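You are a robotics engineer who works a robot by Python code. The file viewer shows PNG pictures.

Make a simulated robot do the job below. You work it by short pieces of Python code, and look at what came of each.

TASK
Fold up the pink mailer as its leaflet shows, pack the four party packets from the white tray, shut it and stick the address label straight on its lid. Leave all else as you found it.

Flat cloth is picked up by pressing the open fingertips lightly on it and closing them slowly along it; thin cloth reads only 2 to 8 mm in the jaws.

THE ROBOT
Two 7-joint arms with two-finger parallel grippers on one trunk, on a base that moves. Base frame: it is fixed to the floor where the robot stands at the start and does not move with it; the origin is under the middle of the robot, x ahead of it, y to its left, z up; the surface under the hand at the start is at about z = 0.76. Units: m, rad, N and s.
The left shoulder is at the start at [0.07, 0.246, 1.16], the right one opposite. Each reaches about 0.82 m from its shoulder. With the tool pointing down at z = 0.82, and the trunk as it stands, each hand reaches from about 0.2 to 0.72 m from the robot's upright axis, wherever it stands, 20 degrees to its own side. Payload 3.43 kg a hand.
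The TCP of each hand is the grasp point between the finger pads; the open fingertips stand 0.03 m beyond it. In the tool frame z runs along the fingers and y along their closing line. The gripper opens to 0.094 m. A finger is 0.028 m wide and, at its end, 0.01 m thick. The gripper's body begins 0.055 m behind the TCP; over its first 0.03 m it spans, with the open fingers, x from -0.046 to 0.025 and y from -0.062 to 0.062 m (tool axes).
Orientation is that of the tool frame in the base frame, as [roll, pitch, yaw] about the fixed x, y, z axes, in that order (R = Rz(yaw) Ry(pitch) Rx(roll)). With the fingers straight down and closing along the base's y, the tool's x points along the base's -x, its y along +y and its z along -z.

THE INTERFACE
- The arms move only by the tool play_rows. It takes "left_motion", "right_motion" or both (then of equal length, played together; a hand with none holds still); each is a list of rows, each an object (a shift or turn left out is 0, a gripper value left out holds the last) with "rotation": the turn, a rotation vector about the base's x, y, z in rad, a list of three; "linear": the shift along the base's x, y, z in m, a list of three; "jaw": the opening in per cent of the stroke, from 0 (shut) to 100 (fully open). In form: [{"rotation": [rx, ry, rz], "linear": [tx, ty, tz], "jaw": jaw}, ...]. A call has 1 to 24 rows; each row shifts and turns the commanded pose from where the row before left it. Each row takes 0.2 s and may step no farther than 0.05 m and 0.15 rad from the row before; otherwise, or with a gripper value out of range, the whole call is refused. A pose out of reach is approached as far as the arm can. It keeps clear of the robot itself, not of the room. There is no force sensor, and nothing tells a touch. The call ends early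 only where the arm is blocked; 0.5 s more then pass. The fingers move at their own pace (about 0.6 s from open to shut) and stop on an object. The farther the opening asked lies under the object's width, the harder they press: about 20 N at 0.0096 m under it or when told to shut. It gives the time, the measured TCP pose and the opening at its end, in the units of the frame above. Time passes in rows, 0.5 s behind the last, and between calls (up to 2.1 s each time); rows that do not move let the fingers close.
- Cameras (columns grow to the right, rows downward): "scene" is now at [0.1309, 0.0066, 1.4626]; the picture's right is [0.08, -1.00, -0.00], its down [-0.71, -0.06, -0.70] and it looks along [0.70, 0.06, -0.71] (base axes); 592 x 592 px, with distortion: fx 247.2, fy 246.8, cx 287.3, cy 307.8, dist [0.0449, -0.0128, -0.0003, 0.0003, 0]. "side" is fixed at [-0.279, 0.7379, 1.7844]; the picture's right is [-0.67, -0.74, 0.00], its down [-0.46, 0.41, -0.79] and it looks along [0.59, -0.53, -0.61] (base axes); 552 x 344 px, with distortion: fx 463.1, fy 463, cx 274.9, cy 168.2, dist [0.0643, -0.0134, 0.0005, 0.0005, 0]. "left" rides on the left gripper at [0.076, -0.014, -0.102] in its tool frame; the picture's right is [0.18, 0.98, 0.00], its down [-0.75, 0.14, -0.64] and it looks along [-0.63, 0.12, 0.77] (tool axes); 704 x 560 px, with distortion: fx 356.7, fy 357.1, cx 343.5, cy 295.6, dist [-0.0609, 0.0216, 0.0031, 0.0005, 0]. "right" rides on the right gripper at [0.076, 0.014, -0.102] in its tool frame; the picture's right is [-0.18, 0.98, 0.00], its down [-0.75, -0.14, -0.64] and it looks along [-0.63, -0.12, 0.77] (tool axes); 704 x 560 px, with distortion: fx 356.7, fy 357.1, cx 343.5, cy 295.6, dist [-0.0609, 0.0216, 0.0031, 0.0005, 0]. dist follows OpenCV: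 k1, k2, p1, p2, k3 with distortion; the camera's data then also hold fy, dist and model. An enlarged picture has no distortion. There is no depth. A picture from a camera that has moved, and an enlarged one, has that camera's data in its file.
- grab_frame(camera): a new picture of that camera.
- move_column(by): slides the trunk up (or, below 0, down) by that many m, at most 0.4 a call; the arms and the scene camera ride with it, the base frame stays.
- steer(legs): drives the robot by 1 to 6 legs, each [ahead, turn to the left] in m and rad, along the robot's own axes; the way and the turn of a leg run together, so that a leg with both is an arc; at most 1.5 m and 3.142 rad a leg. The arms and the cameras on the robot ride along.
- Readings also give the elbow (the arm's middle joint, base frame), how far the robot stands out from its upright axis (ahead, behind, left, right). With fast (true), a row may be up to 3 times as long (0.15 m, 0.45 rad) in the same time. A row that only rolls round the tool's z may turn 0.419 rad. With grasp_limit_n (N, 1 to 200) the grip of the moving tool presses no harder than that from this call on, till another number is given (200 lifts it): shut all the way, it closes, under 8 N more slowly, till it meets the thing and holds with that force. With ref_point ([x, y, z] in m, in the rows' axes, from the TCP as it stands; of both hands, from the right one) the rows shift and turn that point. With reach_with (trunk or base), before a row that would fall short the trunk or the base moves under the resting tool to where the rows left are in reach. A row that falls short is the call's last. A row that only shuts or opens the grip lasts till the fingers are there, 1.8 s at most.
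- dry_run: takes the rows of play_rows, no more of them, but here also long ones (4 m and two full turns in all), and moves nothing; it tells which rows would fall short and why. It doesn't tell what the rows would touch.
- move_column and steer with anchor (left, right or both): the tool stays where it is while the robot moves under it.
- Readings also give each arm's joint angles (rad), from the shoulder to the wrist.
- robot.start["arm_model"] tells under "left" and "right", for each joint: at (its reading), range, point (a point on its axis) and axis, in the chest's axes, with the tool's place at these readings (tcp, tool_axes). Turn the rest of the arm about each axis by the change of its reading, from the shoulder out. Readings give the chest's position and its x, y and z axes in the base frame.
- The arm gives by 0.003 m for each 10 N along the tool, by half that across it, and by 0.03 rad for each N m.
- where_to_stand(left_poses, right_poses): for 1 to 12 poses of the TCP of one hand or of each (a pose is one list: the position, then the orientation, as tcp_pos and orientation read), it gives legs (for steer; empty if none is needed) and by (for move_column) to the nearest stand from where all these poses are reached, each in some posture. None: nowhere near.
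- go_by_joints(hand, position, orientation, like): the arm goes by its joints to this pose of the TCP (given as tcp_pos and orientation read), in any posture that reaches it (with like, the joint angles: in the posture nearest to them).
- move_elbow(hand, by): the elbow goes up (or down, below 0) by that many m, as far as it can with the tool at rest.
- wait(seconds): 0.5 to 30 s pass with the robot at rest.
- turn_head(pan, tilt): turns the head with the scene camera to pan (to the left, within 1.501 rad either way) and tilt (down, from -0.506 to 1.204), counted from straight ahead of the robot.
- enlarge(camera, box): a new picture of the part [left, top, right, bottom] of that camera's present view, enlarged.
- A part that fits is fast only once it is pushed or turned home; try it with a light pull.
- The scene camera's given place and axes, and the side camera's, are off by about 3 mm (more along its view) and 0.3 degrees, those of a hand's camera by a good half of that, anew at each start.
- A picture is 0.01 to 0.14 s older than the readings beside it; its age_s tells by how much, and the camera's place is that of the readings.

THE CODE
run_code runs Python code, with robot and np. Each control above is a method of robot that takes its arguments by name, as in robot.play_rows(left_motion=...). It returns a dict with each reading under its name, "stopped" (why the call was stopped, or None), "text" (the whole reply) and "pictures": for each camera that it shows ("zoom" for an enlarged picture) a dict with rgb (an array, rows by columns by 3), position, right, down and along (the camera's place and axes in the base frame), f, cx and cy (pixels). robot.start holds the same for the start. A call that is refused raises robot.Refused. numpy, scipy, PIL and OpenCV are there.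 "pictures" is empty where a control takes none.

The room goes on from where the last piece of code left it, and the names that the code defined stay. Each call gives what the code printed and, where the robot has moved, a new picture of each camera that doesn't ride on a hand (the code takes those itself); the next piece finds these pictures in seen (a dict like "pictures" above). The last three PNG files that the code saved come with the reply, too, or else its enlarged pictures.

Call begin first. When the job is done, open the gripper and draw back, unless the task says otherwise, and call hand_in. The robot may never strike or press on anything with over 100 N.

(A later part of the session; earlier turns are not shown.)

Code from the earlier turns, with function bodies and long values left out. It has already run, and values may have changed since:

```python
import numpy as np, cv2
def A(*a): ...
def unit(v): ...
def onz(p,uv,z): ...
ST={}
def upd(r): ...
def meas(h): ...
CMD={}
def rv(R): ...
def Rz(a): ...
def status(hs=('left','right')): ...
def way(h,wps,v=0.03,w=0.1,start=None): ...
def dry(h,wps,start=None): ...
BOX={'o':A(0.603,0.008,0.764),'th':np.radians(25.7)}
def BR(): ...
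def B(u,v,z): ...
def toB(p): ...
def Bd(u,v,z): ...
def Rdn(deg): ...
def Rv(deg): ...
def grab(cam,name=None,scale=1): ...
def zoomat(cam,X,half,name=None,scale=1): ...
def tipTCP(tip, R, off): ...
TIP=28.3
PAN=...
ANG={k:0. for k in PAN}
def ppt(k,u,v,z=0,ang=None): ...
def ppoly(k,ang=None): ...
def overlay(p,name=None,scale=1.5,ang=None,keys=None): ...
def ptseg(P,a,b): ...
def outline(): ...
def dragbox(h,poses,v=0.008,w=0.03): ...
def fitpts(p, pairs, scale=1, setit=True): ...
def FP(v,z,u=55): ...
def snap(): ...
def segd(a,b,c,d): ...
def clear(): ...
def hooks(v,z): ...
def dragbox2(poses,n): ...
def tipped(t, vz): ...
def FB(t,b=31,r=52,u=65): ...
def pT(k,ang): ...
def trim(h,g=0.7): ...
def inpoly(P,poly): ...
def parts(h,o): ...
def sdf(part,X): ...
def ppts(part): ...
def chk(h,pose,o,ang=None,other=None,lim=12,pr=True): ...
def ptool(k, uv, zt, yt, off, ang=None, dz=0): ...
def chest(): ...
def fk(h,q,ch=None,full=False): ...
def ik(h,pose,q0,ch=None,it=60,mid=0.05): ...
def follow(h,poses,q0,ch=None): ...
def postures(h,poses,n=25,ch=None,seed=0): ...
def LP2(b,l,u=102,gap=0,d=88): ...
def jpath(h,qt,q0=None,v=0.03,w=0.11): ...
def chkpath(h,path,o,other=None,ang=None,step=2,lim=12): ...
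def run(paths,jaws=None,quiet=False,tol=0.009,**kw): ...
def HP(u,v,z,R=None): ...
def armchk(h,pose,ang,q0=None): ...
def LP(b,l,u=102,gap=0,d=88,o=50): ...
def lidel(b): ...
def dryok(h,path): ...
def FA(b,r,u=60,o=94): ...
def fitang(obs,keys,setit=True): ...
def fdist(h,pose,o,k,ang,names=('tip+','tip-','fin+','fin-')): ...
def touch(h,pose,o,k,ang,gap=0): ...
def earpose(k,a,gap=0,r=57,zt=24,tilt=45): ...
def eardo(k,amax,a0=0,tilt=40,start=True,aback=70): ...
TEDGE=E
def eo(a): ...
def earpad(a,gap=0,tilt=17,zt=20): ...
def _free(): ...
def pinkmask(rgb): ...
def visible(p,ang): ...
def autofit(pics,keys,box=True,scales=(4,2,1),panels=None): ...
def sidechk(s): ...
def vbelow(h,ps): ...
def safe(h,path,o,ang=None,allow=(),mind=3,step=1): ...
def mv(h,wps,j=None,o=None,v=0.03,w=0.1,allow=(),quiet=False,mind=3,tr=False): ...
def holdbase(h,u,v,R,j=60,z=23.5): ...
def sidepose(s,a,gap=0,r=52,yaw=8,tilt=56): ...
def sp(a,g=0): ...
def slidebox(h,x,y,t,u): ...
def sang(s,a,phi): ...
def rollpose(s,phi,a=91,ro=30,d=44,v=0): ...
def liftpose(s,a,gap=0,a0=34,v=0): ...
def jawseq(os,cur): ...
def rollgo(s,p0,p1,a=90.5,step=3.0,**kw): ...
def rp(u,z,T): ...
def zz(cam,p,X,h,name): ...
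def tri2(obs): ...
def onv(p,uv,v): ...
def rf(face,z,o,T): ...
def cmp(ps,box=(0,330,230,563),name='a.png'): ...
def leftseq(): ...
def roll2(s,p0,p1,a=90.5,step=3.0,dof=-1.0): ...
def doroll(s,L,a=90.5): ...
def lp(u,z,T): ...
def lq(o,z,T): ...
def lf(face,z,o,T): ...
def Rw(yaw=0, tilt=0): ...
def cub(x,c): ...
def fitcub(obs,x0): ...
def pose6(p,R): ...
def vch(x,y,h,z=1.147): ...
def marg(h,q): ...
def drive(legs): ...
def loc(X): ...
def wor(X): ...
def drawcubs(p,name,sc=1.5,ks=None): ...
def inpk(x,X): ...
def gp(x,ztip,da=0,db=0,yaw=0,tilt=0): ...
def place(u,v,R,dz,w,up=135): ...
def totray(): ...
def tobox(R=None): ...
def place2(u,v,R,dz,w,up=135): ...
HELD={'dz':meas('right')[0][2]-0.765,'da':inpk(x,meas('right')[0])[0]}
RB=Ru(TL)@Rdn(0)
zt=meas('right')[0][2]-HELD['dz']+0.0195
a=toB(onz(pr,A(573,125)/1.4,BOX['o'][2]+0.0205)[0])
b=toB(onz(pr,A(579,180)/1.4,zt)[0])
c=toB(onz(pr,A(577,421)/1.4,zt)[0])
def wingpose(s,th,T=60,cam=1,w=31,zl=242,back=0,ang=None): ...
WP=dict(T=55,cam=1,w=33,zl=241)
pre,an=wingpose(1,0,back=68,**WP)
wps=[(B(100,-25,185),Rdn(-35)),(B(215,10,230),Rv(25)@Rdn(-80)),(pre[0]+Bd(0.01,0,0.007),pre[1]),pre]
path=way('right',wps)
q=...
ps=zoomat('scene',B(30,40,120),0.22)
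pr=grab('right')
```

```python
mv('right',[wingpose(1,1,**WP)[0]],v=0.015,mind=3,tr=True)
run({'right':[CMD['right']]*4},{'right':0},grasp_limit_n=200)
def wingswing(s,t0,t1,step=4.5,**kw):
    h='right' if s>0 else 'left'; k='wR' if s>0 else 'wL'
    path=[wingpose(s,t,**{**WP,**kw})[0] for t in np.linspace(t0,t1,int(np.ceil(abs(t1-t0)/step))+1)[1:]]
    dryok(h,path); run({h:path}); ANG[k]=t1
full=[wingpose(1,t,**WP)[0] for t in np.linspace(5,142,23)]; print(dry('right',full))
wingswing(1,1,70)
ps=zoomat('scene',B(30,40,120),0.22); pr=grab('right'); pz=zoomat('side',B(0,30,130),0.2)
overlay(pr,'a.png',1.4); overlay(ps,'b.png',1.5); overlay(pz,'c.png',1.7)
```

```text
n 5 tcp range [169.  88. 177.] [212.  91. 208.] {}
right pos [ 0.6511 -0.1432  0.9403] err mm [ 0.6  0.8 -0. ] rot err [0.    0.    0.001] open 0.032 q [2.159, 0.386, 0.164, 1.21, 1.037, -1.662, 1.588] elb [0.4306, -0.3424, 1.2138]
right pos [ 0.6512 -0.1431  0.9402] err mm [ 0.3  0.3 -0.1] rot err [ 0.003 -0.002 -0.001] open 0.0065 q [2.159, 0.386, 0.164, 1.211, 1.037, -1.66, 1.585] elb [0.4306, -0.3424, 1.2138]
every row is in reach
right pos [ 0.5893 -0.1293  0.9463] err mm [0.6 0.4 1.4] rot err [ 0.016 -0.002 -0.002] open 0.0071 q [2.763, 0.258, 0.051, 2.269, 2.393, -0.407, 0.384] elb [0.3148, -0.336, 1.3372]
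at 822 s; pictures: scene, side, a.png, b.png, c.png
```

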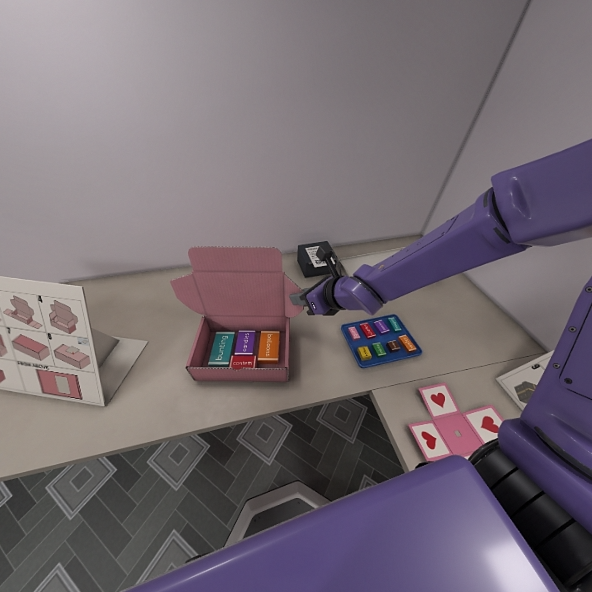

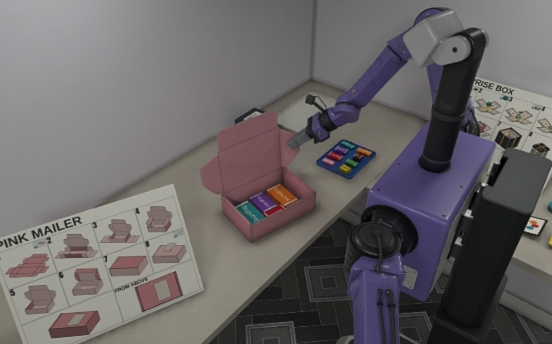

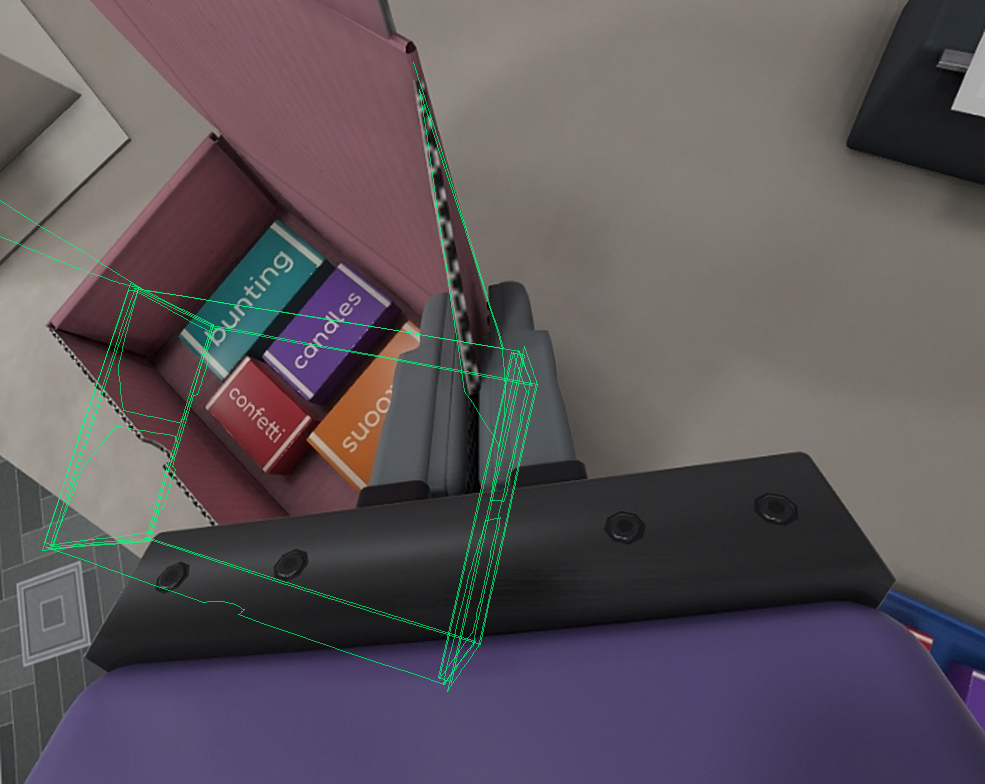

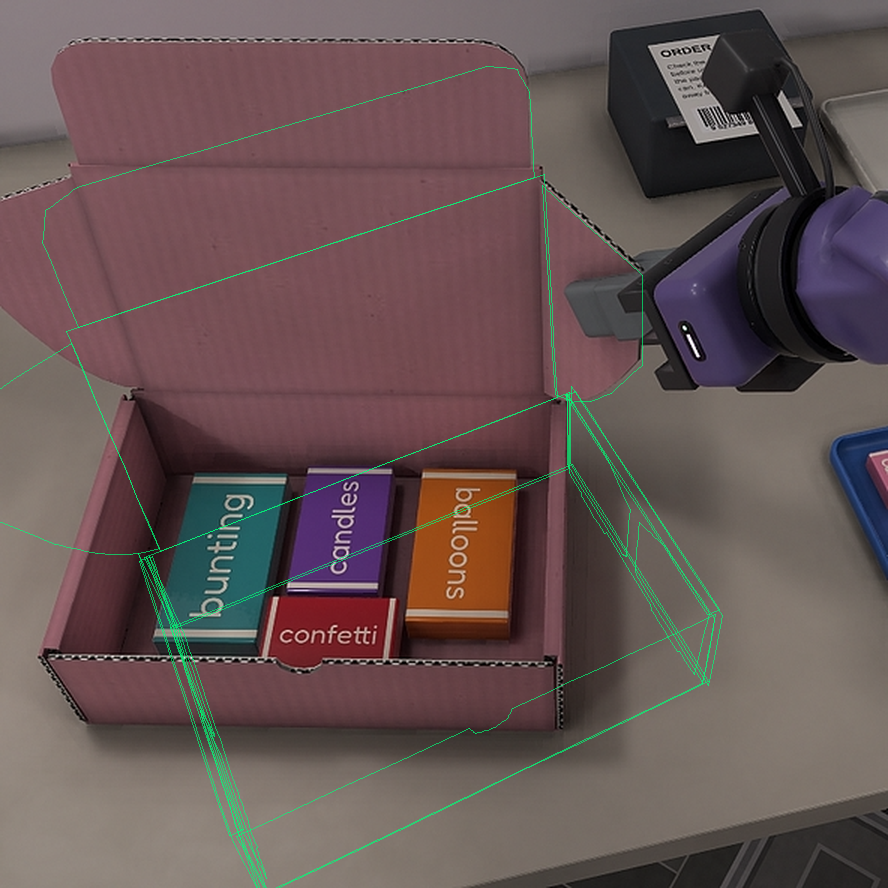

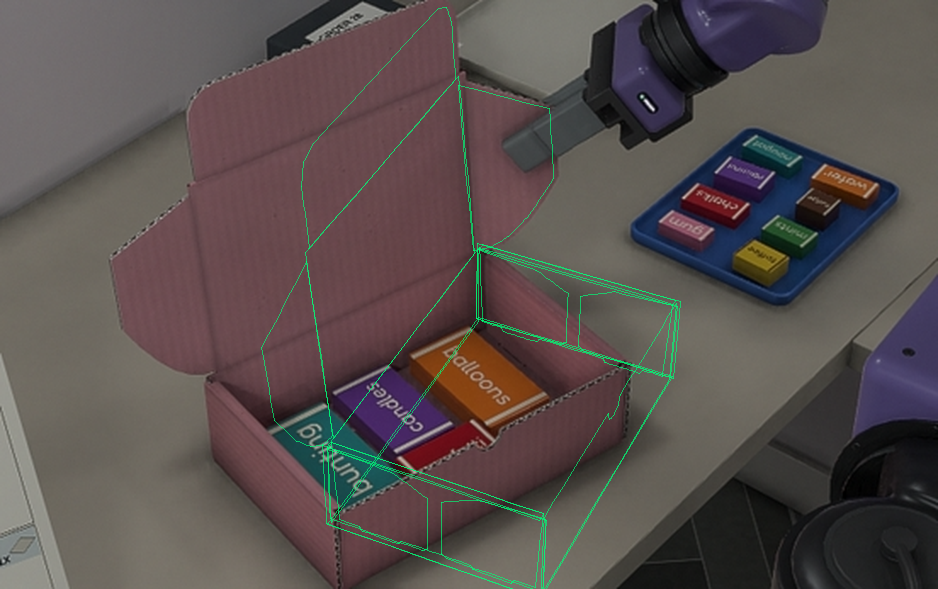

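```python
HING=B(112.5,86,160)
def turnbox(deg,piv):
    Q=Rz(np.radians(deg)); o=BOX['o']; d=Q@A(o[0]-piv[0],o[1]-piv[1],0)
    BOX['o']=A(piv[0]+d[0],piv[1]+d[1],o[2]); BOX['th']=BOX['th']+np.radians(deg)
turnbox(-33,HING); ANG['wR']=37
autofit([ps,pr],['front','back','lid','wR','wL','tuck'],scales=(8,4,2,1)); overlay(ps,'a.png',1.5)
wps=[(A(0.12,0.36,0.60),Rw(40,0)),(A(0.24,0.24,0.73),Rw(35,0)),(A(0.28,0.20,0.83),Rw(25,0)),(A(0.36,0.19,0.91),Rw(10,0))]
path=way('left',wps,v=0.04,w=0.12); q=None
for p_ in path[::3]+[path[-1]]: q=armchk('left',p_,ANG,q)
print(dry('left',path)); print({k:v for k,v in chkpath('left',path,34,(CMD['right'],7),None,step=1,lim=30).items() if 'table' not in k})
```

```text
box [0.5469 0.0276] -5.26 {'front': 90.2, 'back': 85.5, 'lid': 0.7, 'wR': 58.9, 'wL': 464.6, 'tuck': -58.3} n 641 med 1.24
e 0.0000 [ 1.58  2.05  0.19  1.94 -2.5  -0.49  1.2 ] elbow [-316. -706.  293.] forearm {'leaflet': 447}
e 0.0000 [ 1.61  1.91  0.34  2.12 -2.31 -0.77  1.37] elbow [-346. -670.  292.] forearm {'leaflet': 344}
e 0.0000 [ 1.66  1.79  0.45  2.32 -2.15 -1.06  1.58] elbow [-367. -637.  293.] forearm {'leaflet': 281}
e 0.0000 [ 1.78  1.53  0.53  2.49 -1.92 -1.29  1.89] elbow [-395. -562.  304.] forearm {'leaflet': 266}
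e 0.0438 [ 1.95  1.32  0.74  2.49 -1.49 -1.49  1.98] elbow [-402. -501.  337.] forearm {'leaflet': 251}
e 0.0000 [ 2.12  1.09  0.97  2.43 -1.02 -1.57  1.75] elbow [-389. -444.  391.] forearm {'leaflet': 268}
e 0.0000 [ 2.15  1.02  1.03  2.34 -0.9  -1.61  1.64] elbow [-381. -429.  406.] forearm {'leaflet': 258}
left hand would fall short: row 12, 13, 14 (row 12: joint 4 at its end (1 is at the shoulder); short by 0.036 m and 0.052 rad; another posture of the arm reaches the last pose; with reach_with the robot looks for a place from which the rows are in reach)
n 17 tcp range [-297. -592. -212.] [-145. -201.  146.] {'tip+/table': (-238.6, 0), 'fin+/table': (-213.3, 0), 'tip-/table': (-238.5, 0), 'fin-/table': (-213.2, 0), 'body/table': (-155.3, 0), 'rail/table': (-158.3, 0), 'motor/table': (-147.2, 0), 'neck/table': (-105.3, 0), 'wrist/table': (-71.5, 0), 'cam/table': (-123.9, 0), 'camarm/table': (-97.2, 0)}
{}
at 822 s; pictures: scene, side, a.png
```

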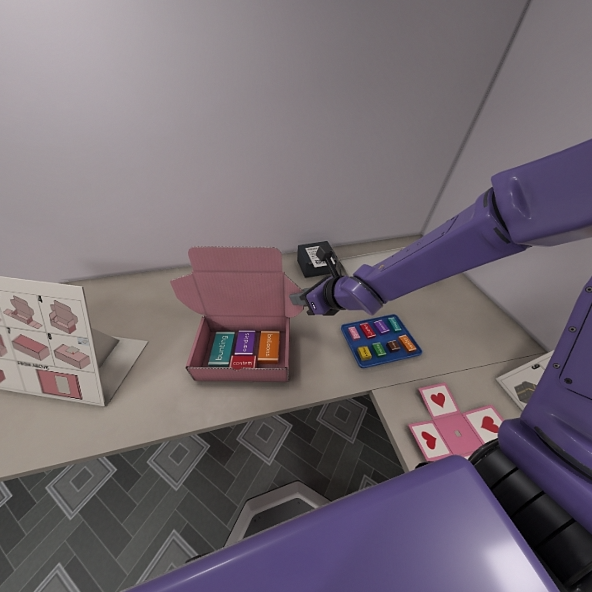

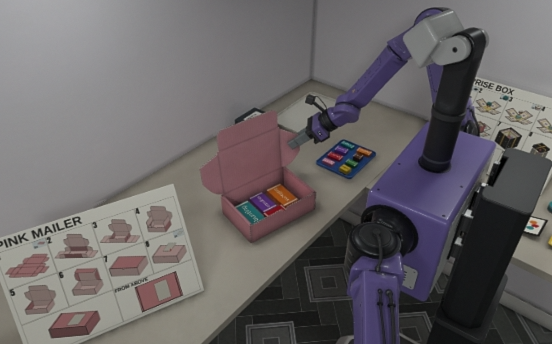

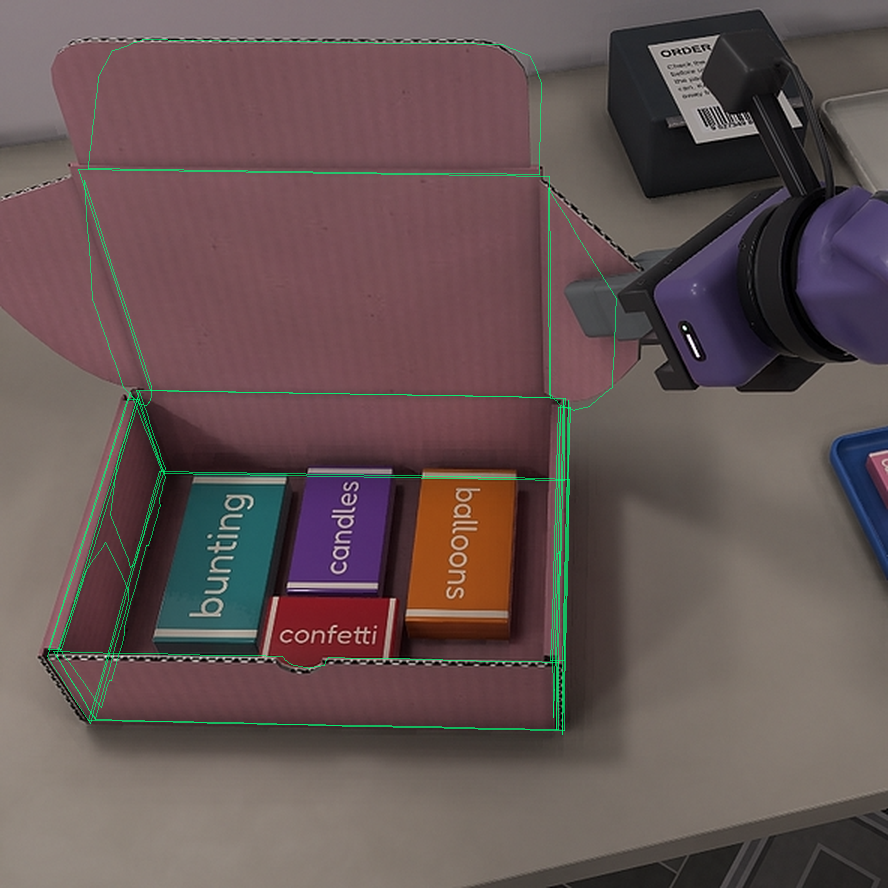

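```python
ANG.update(wL=0,tuck=0,wR=41,back=89.5,lid=-4.5,front=89.5)
autofit([ps,pr],['front','back','lid','wR'],scales=(2,1)); overlay(ps,'a.png',1.5)
def fhold(s,up=0,u=75,tilt=38):
    R=Rv(s*tilt)@Rdn(-90*s); t=B(s*u,-80.5,42)
    return (tipTCP(t,R,(0,0,TIP+up)),R)
print(np.round(fhold(-1)[1],2),toB(fhold(-1)[0]))
wps=[(A(0.12,0.36,0.60),Rv(-15)@Rdn(55)),(A(0.23,0.25,0.74),Rv(-35)@Rdn(70)),(A(0.29,0.20,0.85),Rv(-38)@Rdn(85)),(fhold(-1,75)[0]+A(-0.03,0,0.01),fhold(-1)[1]),fhold(-1,70)]
path=way('left',wps,v=0.04,w=0.12); q=None
for p_ in path[::3]+[path[-1]]: q=armchk('left',p_,ANG,q)
print(dry('left',path)); print({k:v for k,v in chkpath('left',path,34,(CMD['right'],7),None,step=1,lim=30).items() if 'table' not in k})
def tabledist(h,pose,o=34):
    # least clearance of sample points of the hand to the real (finite) table slab
    best=1
    n=unit(A(TEDGE[0][1]-TEDGE[1][1],TEDGE[1][0]-TEDGE[0][0],0))
    for k,v in parts(h,o).items():
        c=v[1]; r=np.linalg.norm(v[2]) if v[0]!='s' else v[2]
        X=pose[0]+pose[1]@c/1000; dx=max(0,-(X-TEDGE[0])@n); dz=max(0,X[2]-0.762,0.72-X[2])
        best=min(best,np.hypot(dx,dz)-r/1000)
    return round(best*1000)
print([tabledist('left',p_) for p_ in path])
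```

```text
box [0.548  0.0285] -4.89 {'front': 89.5, 'back': 88.6, 'lid': -4.3, 'wR': 42.0} n 727 med 1.27
[[-0.07 -1.   -0.05]
 [-0.79  0.09 -0.61]
 [ 0.62 -0.   -0.79]] [-92.4232 -80.5     64.3007]
e 0.0000 [ 1.54  1.96  0.2   1.92 -2.41 -0.42  1.2 ] elbow [-337. -686.  298.] forearm {'leaflet': 446}
e 0.0000 [ 1.34  1.78  0.58  2.02 -1.8  -0.57  1.07] elbow [-371. -636.  309.] forearm {'leaflet': 343}
e 0.0000 [ 1.37  1.78  0.8   2.14 -1.42 -0.87  1.17] elbow [-374. -631.  311.] forearm {'leaflet': 274}
e 0.0000 [ 1.44  1.74  0.94  2.26 -1.13 -1.07  1.41] elbow [-380. -618.  310.] forearm {'leaflet': 238}
e 0.0000 [ 1.53  1.68  1.1   2.36 -0.93 -1.22  1.81] elbow [-388. -596.  311.] forearm {'leaflet': 227}
e 0.0000 [ 1.63  1.47  1.24  2.3  -0.74 -1.29  2.16] elbow [-402. -536.  318.] forearm {'leaflet': 202}
e 0.0000 [ 1.69  1.14  1.3   2.   -0.6  -1.31  2.25] elbow [-398. -441.  332.] forearm {'leaflet': 134}
e 0.0000 [ 1.66  0.94  1.31  1.75 -0.53 -1.32  2.21] elbow [-380. -384.  334.] forearm {'leaflet': 84}
every row is in reach
n 21 tcp range [-300. -591. -212.] [-136.  -80.  133.] {'tip+/table': (-240.0, 0), 'fin+/table': (-215.0, 0), 'tip-/table': (-238.5, 0), 'fin-/table': (-213.3, 0), 'body/table': (-158.0, 0), 'rail/table': (-160.1, 0), 'motor/table': (-150.0, 0), 'neck/table': (-107.4, 0), 'wrist/table': (-72.0, 0), 'cam/table': (-120.4, 0), 'camarm/table': (-96.2, 0), 'tip-/oL': (16.0, 20), 'tip+/front': (24.5, 20), 'tip-/front': (24.1, 20), 'tip+/eFL': (25.8, 20), 'tip-/eFL': (20.4, 20), 'tip+/oL': (22.7, 20), 'tip+/sL': (25.7, 20), 'tip-/sL': (16.0, 20), 'tip+/iL': (27.8, 20), 'tip-/iL': (19.1, 20)}
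{'tip-/oL': (16.0, 20), 'tip+/front': (24.5, 20), 'tip-/front': (24.1, 20), 'tip+/eFL': (25.8, 20), 'tip-/eFL': (20.4, 20), 'tip+/oL': (22.7, 20), 'tip+/sL': (25.7, 20), 'tip-/sL': (16.0, 20), 'tip+/iL': (27.8, 20), 'tip-/iL': (19.1, 20)}
[277, 241, 206, 172, 138, 119, 101, 84, 68, 54, 46, 43, 46, 52, 66, 67, 76, 84, 94, 103, 89]
at 822 s; pictures: scene, side, a.png
```

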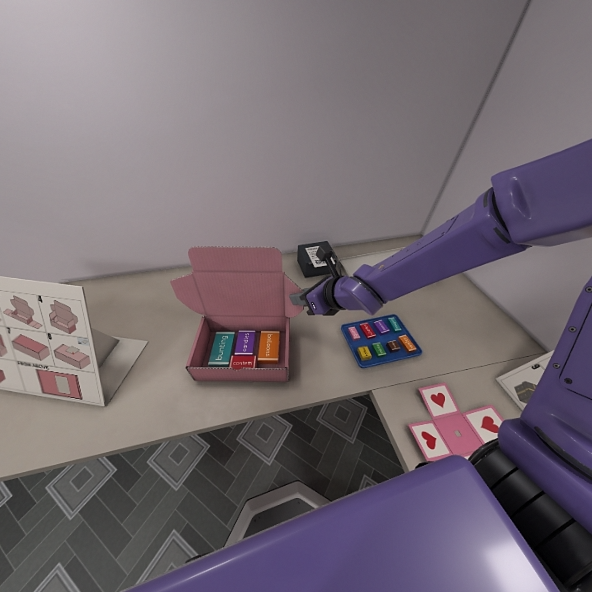

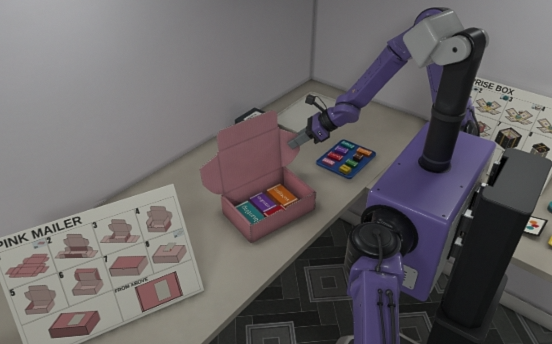

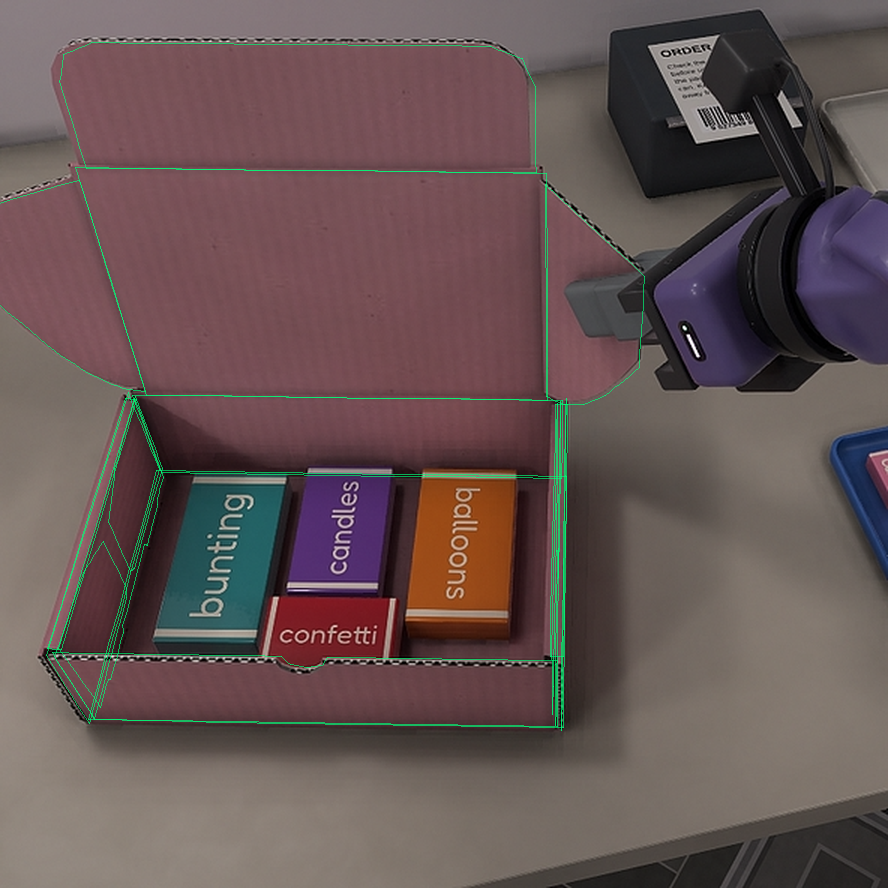

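```python
FH=fhold(-1,0,55); FHup=(FH[0]+A(0,0,0.055),FH[1])
wps=[(A(0.12,0.36,0.60),Rv(-15)@Rdn(55)),(A(0.23,0.25,0.74),Rv(-35)@Rdn(70)),(A(0.29,0.20,0.85),Rv(-38)@Rdn(85)),(FHup[0]+A(-0.04,0,0.01),FH[1]),FHup]
path=way('left',wps,v=0.04,w=0.12); q=None
for p_ in path[::6]+[path[-1]]: q=armchk('left',p_,ANG,q)
print(min(tabledist('left',p_) for p_ in path)); safe('left',path,30,allow=('table',)); chk('left',FH,30)
run({'left':path},{'left':30/0.94}); trim('left'); clear()
pl=grab('left'); ps=zoomat('scene',B(0,0,100),0.22); pr=grab('right')
autofit([ps,pl],['front'],scales=(2,1)); overlay(pl,'a.png',1.4)
```

```text
e 0.0000 [ 1.54  1.96  0.2   1.92 -2.41 -0.42  1.2 ] elbow [-337. -686.  298.] forearm {'leaflet': 446}
e 0.0001 [ 1.3   1.77  0.86  2.14 -1.42 -0.85  1.17] elbow [-376. -627.  314.] forearm {'leaflet': 274}
e 0.0000 [ 1.46  1.67  1.17  2.36 -0.92 -1.21  1.81] elbow [-389. -595.  313.] forearm {'leaflet': 227}
e 0.0000 [ 1.62  1.07  1.35  2.09 -0.72 -1.2   2.38] elbow [-393. -421.  326.] forearm {'leaflet': 165}
e 0.0000 [ 1.61  0.84  1.37  1.82 -0.65 -1.22  2.35] elbow [-367. -359.  327.] forearm {'leaflet': 131}
43
n 22 tcp range [-300. -591. -212.] [-69. -81. 129.] {'tip+/table': (-239.9, 0), 'fin+/table': (-214.9, 0), 'tip-/table': (-238.6, 0), 'fin-/table': (-213.4, 0), 'body/table': (-158.0, 0), 'rail/table': (-160.0, 0), 'motor/table': (-150.0, 0), 'neck/table': (-107.4, 0), 'wrist/table': (-72.0, 0), 'cam/table': (-120.4, 0), 'camarm/table': (-96.2, 0)}
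{}
left pos [0.4728 0.1072 0.8836] err mm [-1.2 -0.3  0.5] rot err [-0.     0.008 -0.001] open 0.0299 q [1.655, 0.838, 1.321, 1.82, -0.62, -1.208, 2.332] elb [0.2207, 0.4221, 1.0987]
leaflet: forearm 0.131 tool 0.131 cam 0.231
box [0.5482 0.0286] -4.46 {'front': 89.4} n 515 med 1.15
at 827 s; pictures: scene, side, a.png
```

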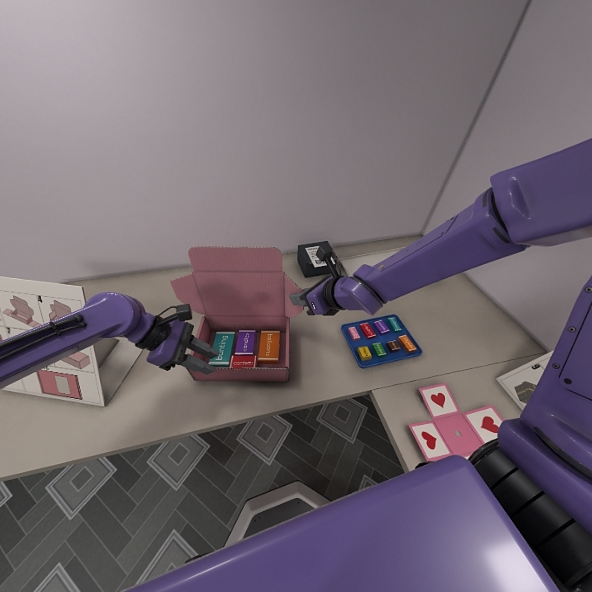

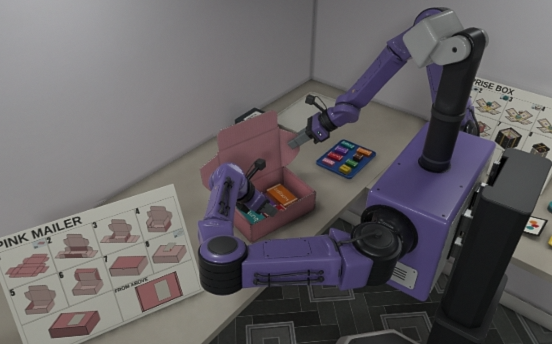

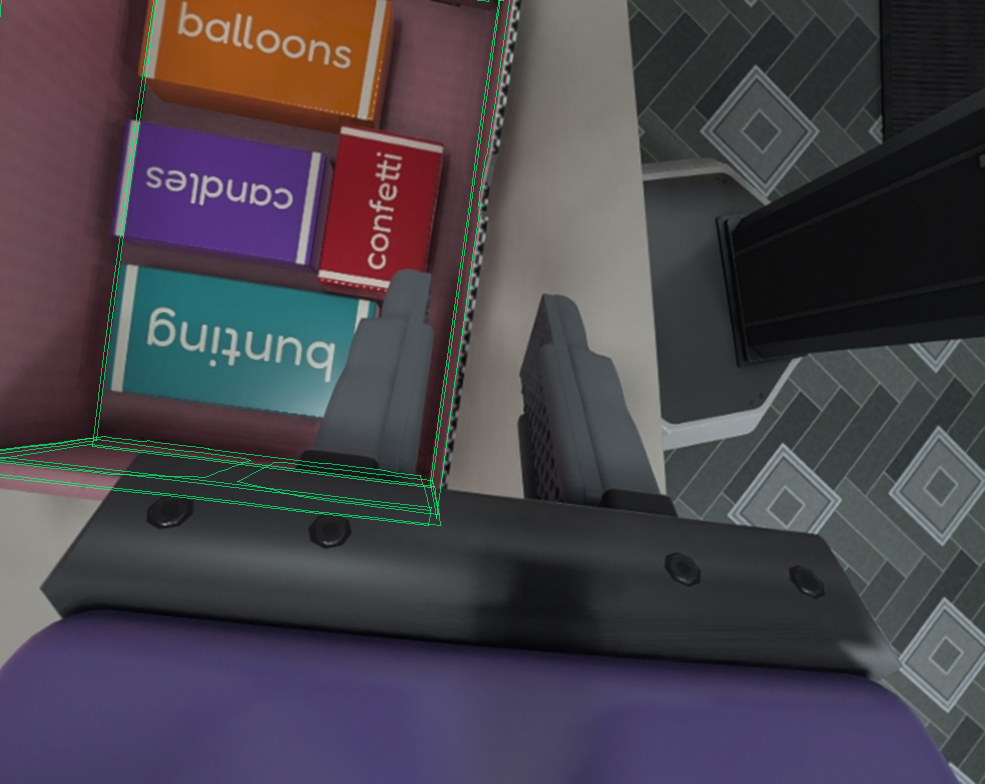

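```python
FH=fhold(-1,0,55)
mv('left',[FH],v=0.012,mind=3,tr=True)
run({'left':[CMD['left']]*4},{'left':0},grasp_limit_n=10)
HING=B(*ppt('wR',112.5,241,-0.9)); p0,R0_=CMD['left']; path=[]
for a in np.linspace(0,26,14)[1:]:
    Q=Rz(np.radians(a)); path.append((HING+Q@(p0-HING),Q@R0_))
dryok('left',path); run({'left':path}); turnbox(26,HING); ANG['wR']+=26; status(['right'])
ps=zoomat('scene',B(0,20,110),0.22); pr=grab('right'); pl=grab('left')
autofit([ps,pr,pl],['front','back','lid','wR'],scales=(2,1)); overlay(ps,'a.png',1.5); overlay(pr,'b.png',1.3)
w=wingpose(1,ANG['wR'],**WP)[0]; print((CMD['right'][0]-w[0])*1000, np.degrees(rv(CMD['right'][1]@w[1].T)))
```

```text
n 5 tcp range [-73. -81.  64.] [-72. -81. 109.] {}
left pos [0.4743 0.1071 0.8293] err mm [ 0.7 -0.   1.2] rot err [-0.    -0.004  0.001] open 0.0299 q [1.548, 0.813, 1.29, 1.778, -0.714, -1.098, 2.241] elb [0.2266, 0.4184, 1.0761]
left pos [0.4745 0.107  0.8289] err mm [ 0.4 -0.1 -0.1] rot err [-0.    -0.001 -0.005] open 0.0074 q [1.548, 0.812, 1.29, 1.777, -0.714, -1.098, 2.238] elb [0.2266, 0.4184, 1.0761]
left pos [0.4034 0.0197 0.8285] err mm [ 0.2  0.7 -0.5] rot err [-0.003 -0.001 -0.002] open 0.0074 q [2.304, 0.232, 0.506, 2.248, -1.223, 0.143, 3.019] elb [0.2681, 0.2858, 1.2561]
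right pos [ 0.5887 -0.1286  0.9449] err mm [ 0.   1.1 -0. ] rot err [-0.003  0.001  0.   ] open 0.0068 q [2.761, 0.243, 0.054, 2.267, 2.391, -0.393, 0.384] elb [0.3132, -0.3329, 1.3379]
box [ 0.5051 -0.0188] 21.6 {'front': 88.8, 'back': 88.9, 'lid': -3.8, 'wR': 68.3} n 657 med 1.18
[-0.91   -0.999   0.1583] [-0.1875  0.0543 -0.7085]
at 833 s; pictures: scene, side, a.png, b.png
```

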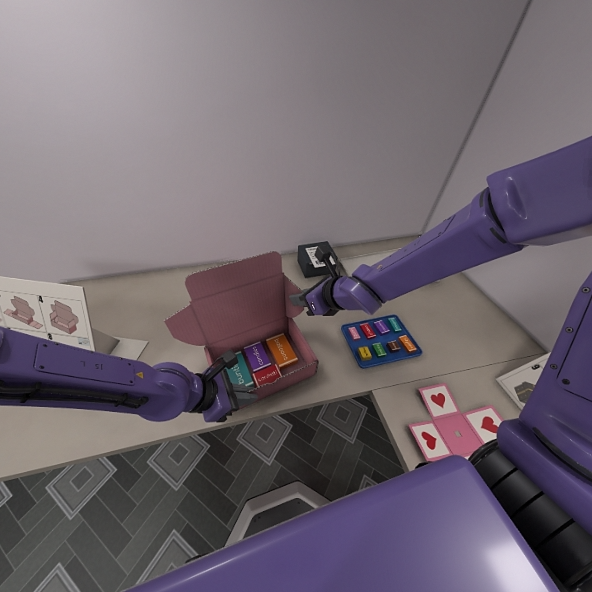

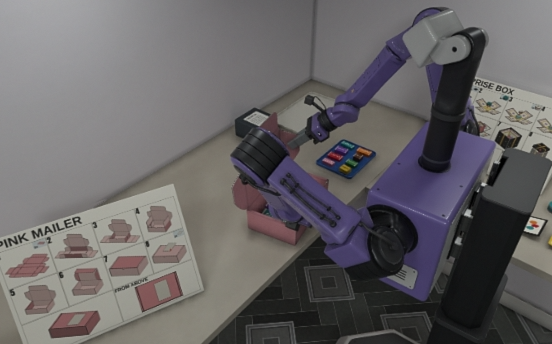

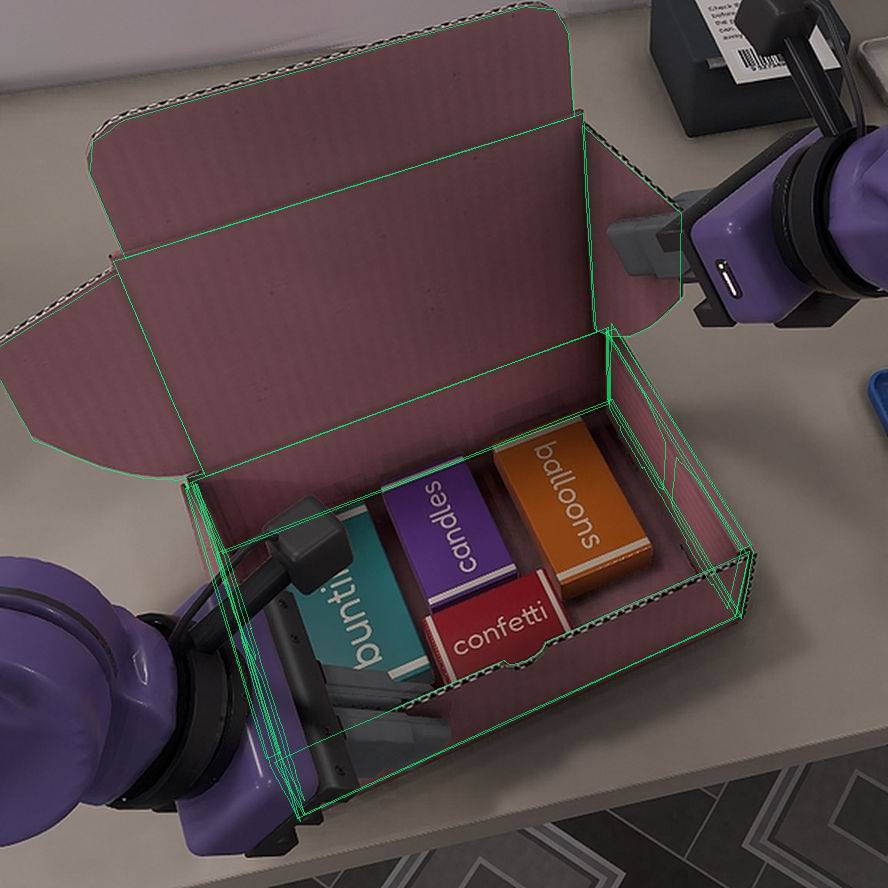

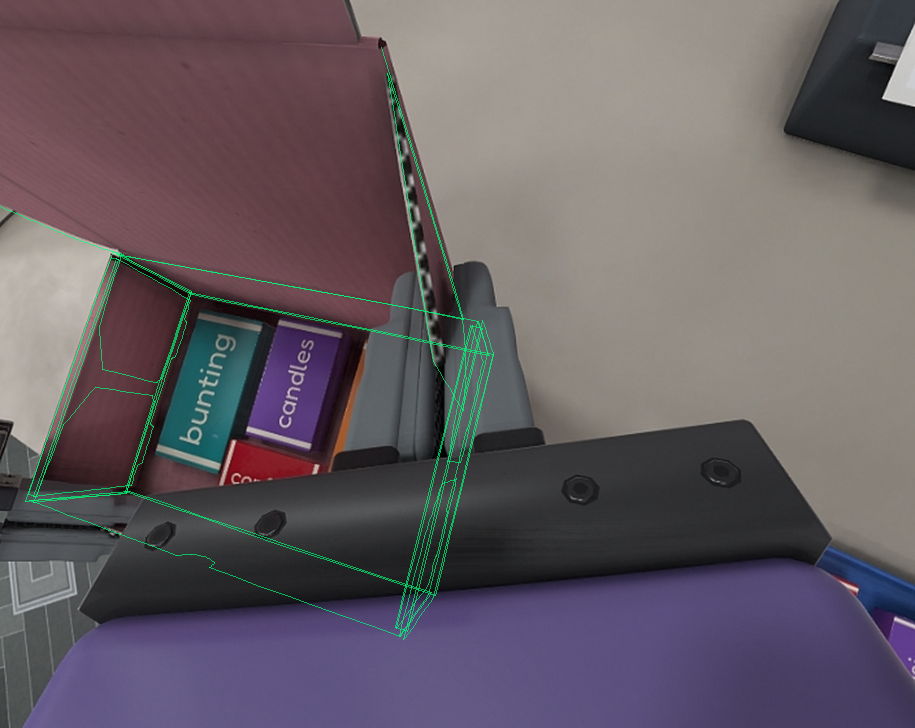

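```python
for t in (90,115,130,141):
    w,an=wingpose(1,t,**WP); print(t,{k:v for k,v in chk('right',w,7,an,(CMD['left'],7),lim=30,pr=False).items() if '/wR' not in k})
print(dry('right',[wingpose(1,t,**WP)[0] for t in np.linspace(72,141,16)]))
wingswing(1,69,105)
wingswing(1,105,140); status(['left'])
ps=zoomat('scene',B(0,20,110),0.22); pr=grab('right'); pl=grab('left')
autofit([ps,pr,pl],['back','lid','wR'],scales=(2,1)); overlay(ps,'a.png',1.5); overlay(pr,'b.png',1.3)
```

```text
90 {'tip+/lid': 24.3, 'tip-/lid': 24.1}
115 {'tip+/lid': 23.3, 'tip-/lid': 16.2}
130 {'tip+/lid': 20.6, 'tip-/lid': 9.7, 'fin-/lid': 21.5}
141 {'tip+/lid': 17.7, 'tip-/lid': 4.8, 'fin-/lid': 13.0, 'body/lid': 15.5, 'body/tuck': 15.0}
right hand would fall short: row 5, 6, 7, 8, 9, 10, 11, 12, 13, 14, 15, 16 (row 5: the arm would meet the robot's body; short by 0.004 m and 0.07 rad; another posture of the arm reaches the last pose; with reach_with the robot looks for a place from which the rows are in reach)
Traceback (most recent call last):
  File "code163", line 4, in <module>
    wingswing(1,69,105)
    ~~~~~~~~~^^^^^^^^^^
  File "code158", line 6, in wingswing
    dryok(h,path); run({h:path}); ANG[k]=t1
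    ~~~~~^^^^^^^^
  File "code52", line 7, in dryok
    if 'every row is in reach' not in t: raise Exception(t)
                                         ^^^^^^^^^^^^^^^^^^
Exception: right hand would fall short: row 5, 6, 7, 8 (row 5: the arm would meet the robot's body; short by 0.004 m and 0.07 rad; another posture of the arm reaches the last pose; with reach_with the robot looks for a place from which the rows are in reach)
at 833 s; pictures: scene, side
```

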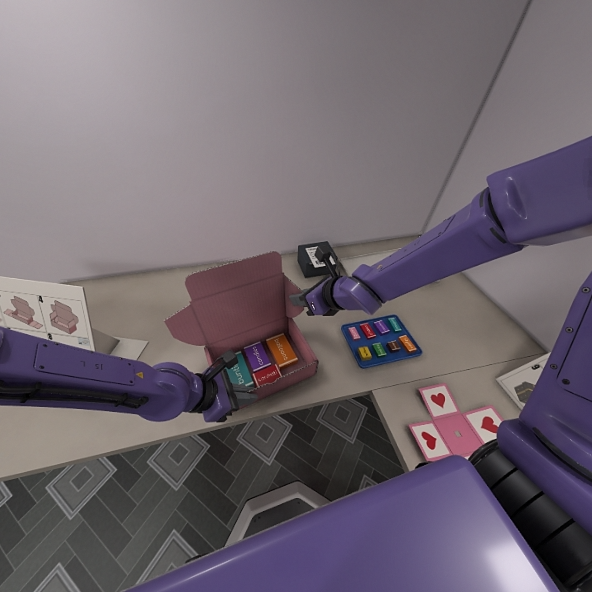

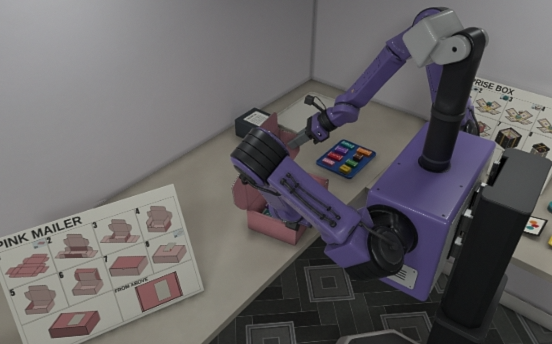

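```python
full=[wingpose(1,t,**WP)[0] for t in np.linspace(72,141,16)]
for i in range(4):
    r=upd(robot.move_elbow(hand='right',by=-0.035)); print(r['stopped'],ST['right_joint angles'],ST['right_elbow'])
    t=dry('right',full); print(t)
    if 'every row' in t: break
status()
```

```text
None [2.747, 0.447, 0.126, 2.267, 2.742, -0.255, -0.171] [0.3234, -0.384, 1.32]
right hand would fall short: row 5, 6, 7, 8, 9, 10, 11, 12, 13, 14, 15, 16 (row 5: the arm would meet the robot's body; short by 0.004 m and 0.07 rad; another posture of the arm reaches the last pose; with reach_with the robot looks for a place from which the rows are in reach)
None [2.744, 0.464, 0.133, 2.267, 2.796, -0.248, -0.239] [0.3256, -0.3888, 1.3181]
right hand would fall short: row 5, 6, 7, 8, 9, 10, 11, 12, 13, 14, 15, 16 (row 5: the arm would meet the robot's body; short by 0.004 m and 0.07 rad; another posture of the arm reaches the last pose; with reach_with the robot looks for a place from which the rows are in reach)
None [2.74, 0.482, 0.14, 2.267, 2.852, -0.243, -0.309] [0.3249, -0.3951, 1.3126]
right hand would fall short: row 5, 6, 7, 8, 9, 10, 11, 12, 13, 14, 15, 16 (row 5: the arm would meet the robot's body; short by 0.004 m and 0.07 rad; another posture of the arm reaches the last pose; with reach_with the robot looks for a place from which the rows are in reach)
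None [2.738, 0.483, 0.14, 2.267, 2.852, -0.243, -0.311] [0.3249, -0.3951, 1.3126]
right hand would fall short: row 5, 6, 7, 8, 9, 10, 11, 12, 13, 14, 15, 16 (row 5: the arm would meet the robot's body; short by 0.004 m and 0.07 rad; another posture of the arm reaches the last pose; with reach_with the robot looks for a place from which the rows are in reach)
left pos [0.4038 0.0197 0.8282] err mm [ 0.6  0.7 -0.8] rot err [-0.001 -0.001 -0.002] open 0.0074 q [2.302, 0.236, 0.51, 2.246, -1.223, 0.136, 3.023] elb [0.2677, 0.2872, 1.2591]
right pos [ 0.589  -0.1287  0.9452] err mm [0.3 1.  0.3] rot err [-0.002  0.002 -0.002] open 0.0068 q [2.738, 0.483, 0.14, 2.267, 2.852, -0.243, -0.311] elb [0.3249, -0.3951, 1.3126]
at 837 s; pictures: scene, side
```

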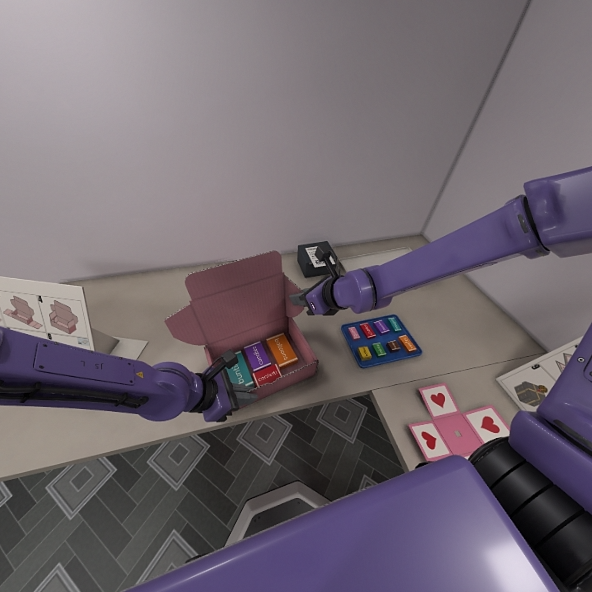

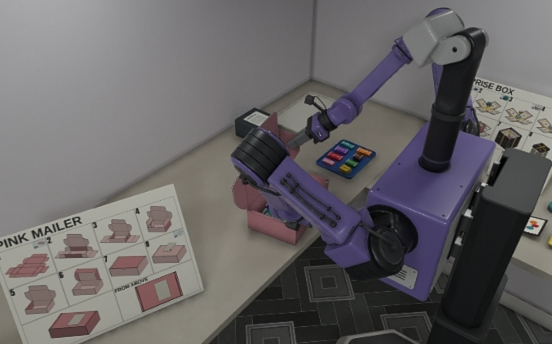

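```python
wingswing(1,69,42,step=3)
def swingrows(t0,t1,n=24): return [wingpose(1,t,**WP)[0] for t in np.linspace(t0,t1,n+1)[1:]]
for i in range(8):
    t=dry('right',swingrows(42,140)); print(ST['right_joint angles'],ST['right_elbow'],t[:150])
    if 'every row' in t: break
    r=upd(robot.move_elbow(hand='right',by=-0.025))
status()
```

```text
right pos [ 0.6098 -0.1431  0.944 ] err mm [-1.  -0.3  0.5] rot err [-0.002 -0.003 -0.001] open 0.0068 q [2.342, 1.115, 0.604, 1.974, 2.33, 0.524, -0.925] elb [0.3435, -0.5132, 1.1686]
[2.342, 1.115, 0.604, 1.974, 2.33, 0.524, -0.925] [0.3435, -0.5132, 1.1686] every row is in reach
left pos [0.4034 0.0198 0.828 ] err mm [ 0.2  0.8 -1. ] rot err [ 0.003 -0.     0.001] open 0.0075 q [2.306, 0.237, 0.513, 2.248, -1.222, 0.127, 3.028] elb [0.2654, 0.2886, 1.2564]
right pos [ 0.6098 -0.1431  0.944 ] err mm [-1.  -0.3  0.5] rot err [-0.002 -0.003 -0.001] open 0.0068 q [2.342, 1.115, 0.604, 1.974, 2.33, 0.524, -0.925] elb [0.3435, -0.5132, 1.1686]
at 839 s; pictures: scene, side
```

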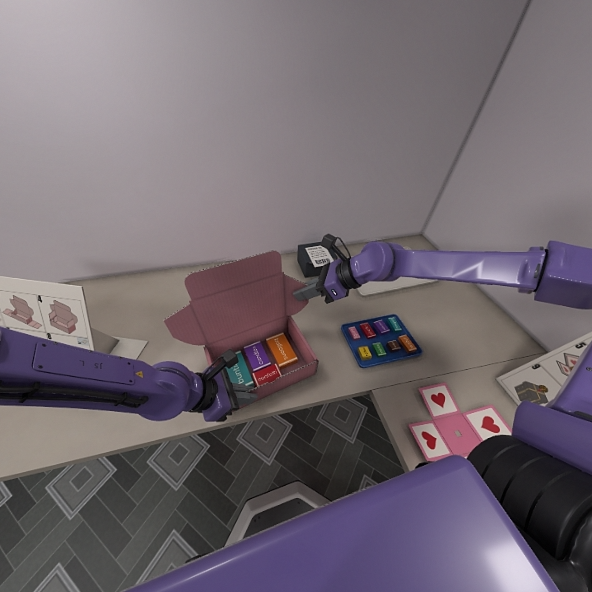

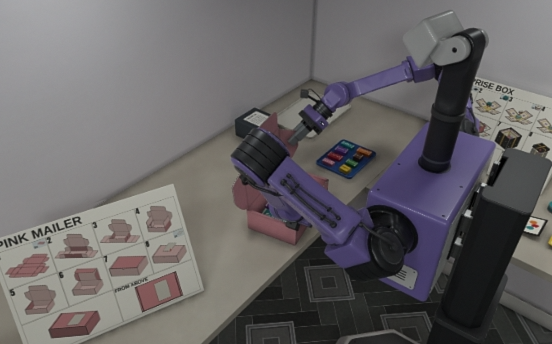

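```python
rows=swingrows(42,140)
run({'right':rows[:12]}); print(dry('right',rows[12:]))
dryok('right',rows[12:]); run({'right':rows[12:]}); ANG['wR']=140; status(['left'])
ps=zoomat('scene',B(0,20,110),0.22); pr=grab('right'); pl=grab('left')
autofit([ps,pr,pl],['back','lid','wR'],scales=(2,1)); overlay(ps,'a.png',1.5); overlay(pr,'b.png',1.3)
```

```text
right pos [ 0.5771 -0.11    0.9459] err mm [-0.8 -0.1  0.8] rot err [ 0.005 -0.009 -0.003] open 0.0068 q [2.323, 0.853, 0.74, 2.335, 0.464, 1.089, 1.389] elb [0.3776, -0.4591, 1.2104]
every row is in reach
right pos [ 0.5798 -0.0627  0.944 ] err mm [-1.2  0.8  0.6] rot err [ 0.001 -0.004 -0.003] open 0.0068 q [2.182, 0.185, 0.913, 1.869, 0.747, 1.873, 1.663] elb [0.4157, -0.2683, 1.2399]
left pos [0.4031 0.02   0.828 ] err mm [-0.1  1.  -1. ] rot err [-0.003 -0.003 -0.001] open 0.0074 q [2.302, 0.239, 0.51, 2.248, -1.227, 0.134, 3.025] elb [0.2673, 0.2888, 1.2592]
box [ 0.5046 -0.0179] 21.13 {'back': 88.8, 'lid': -4.4, 'wR': 138.9} n 500 med 1.04
at 845 s; pictures: scene, side, a.png, b.png
```

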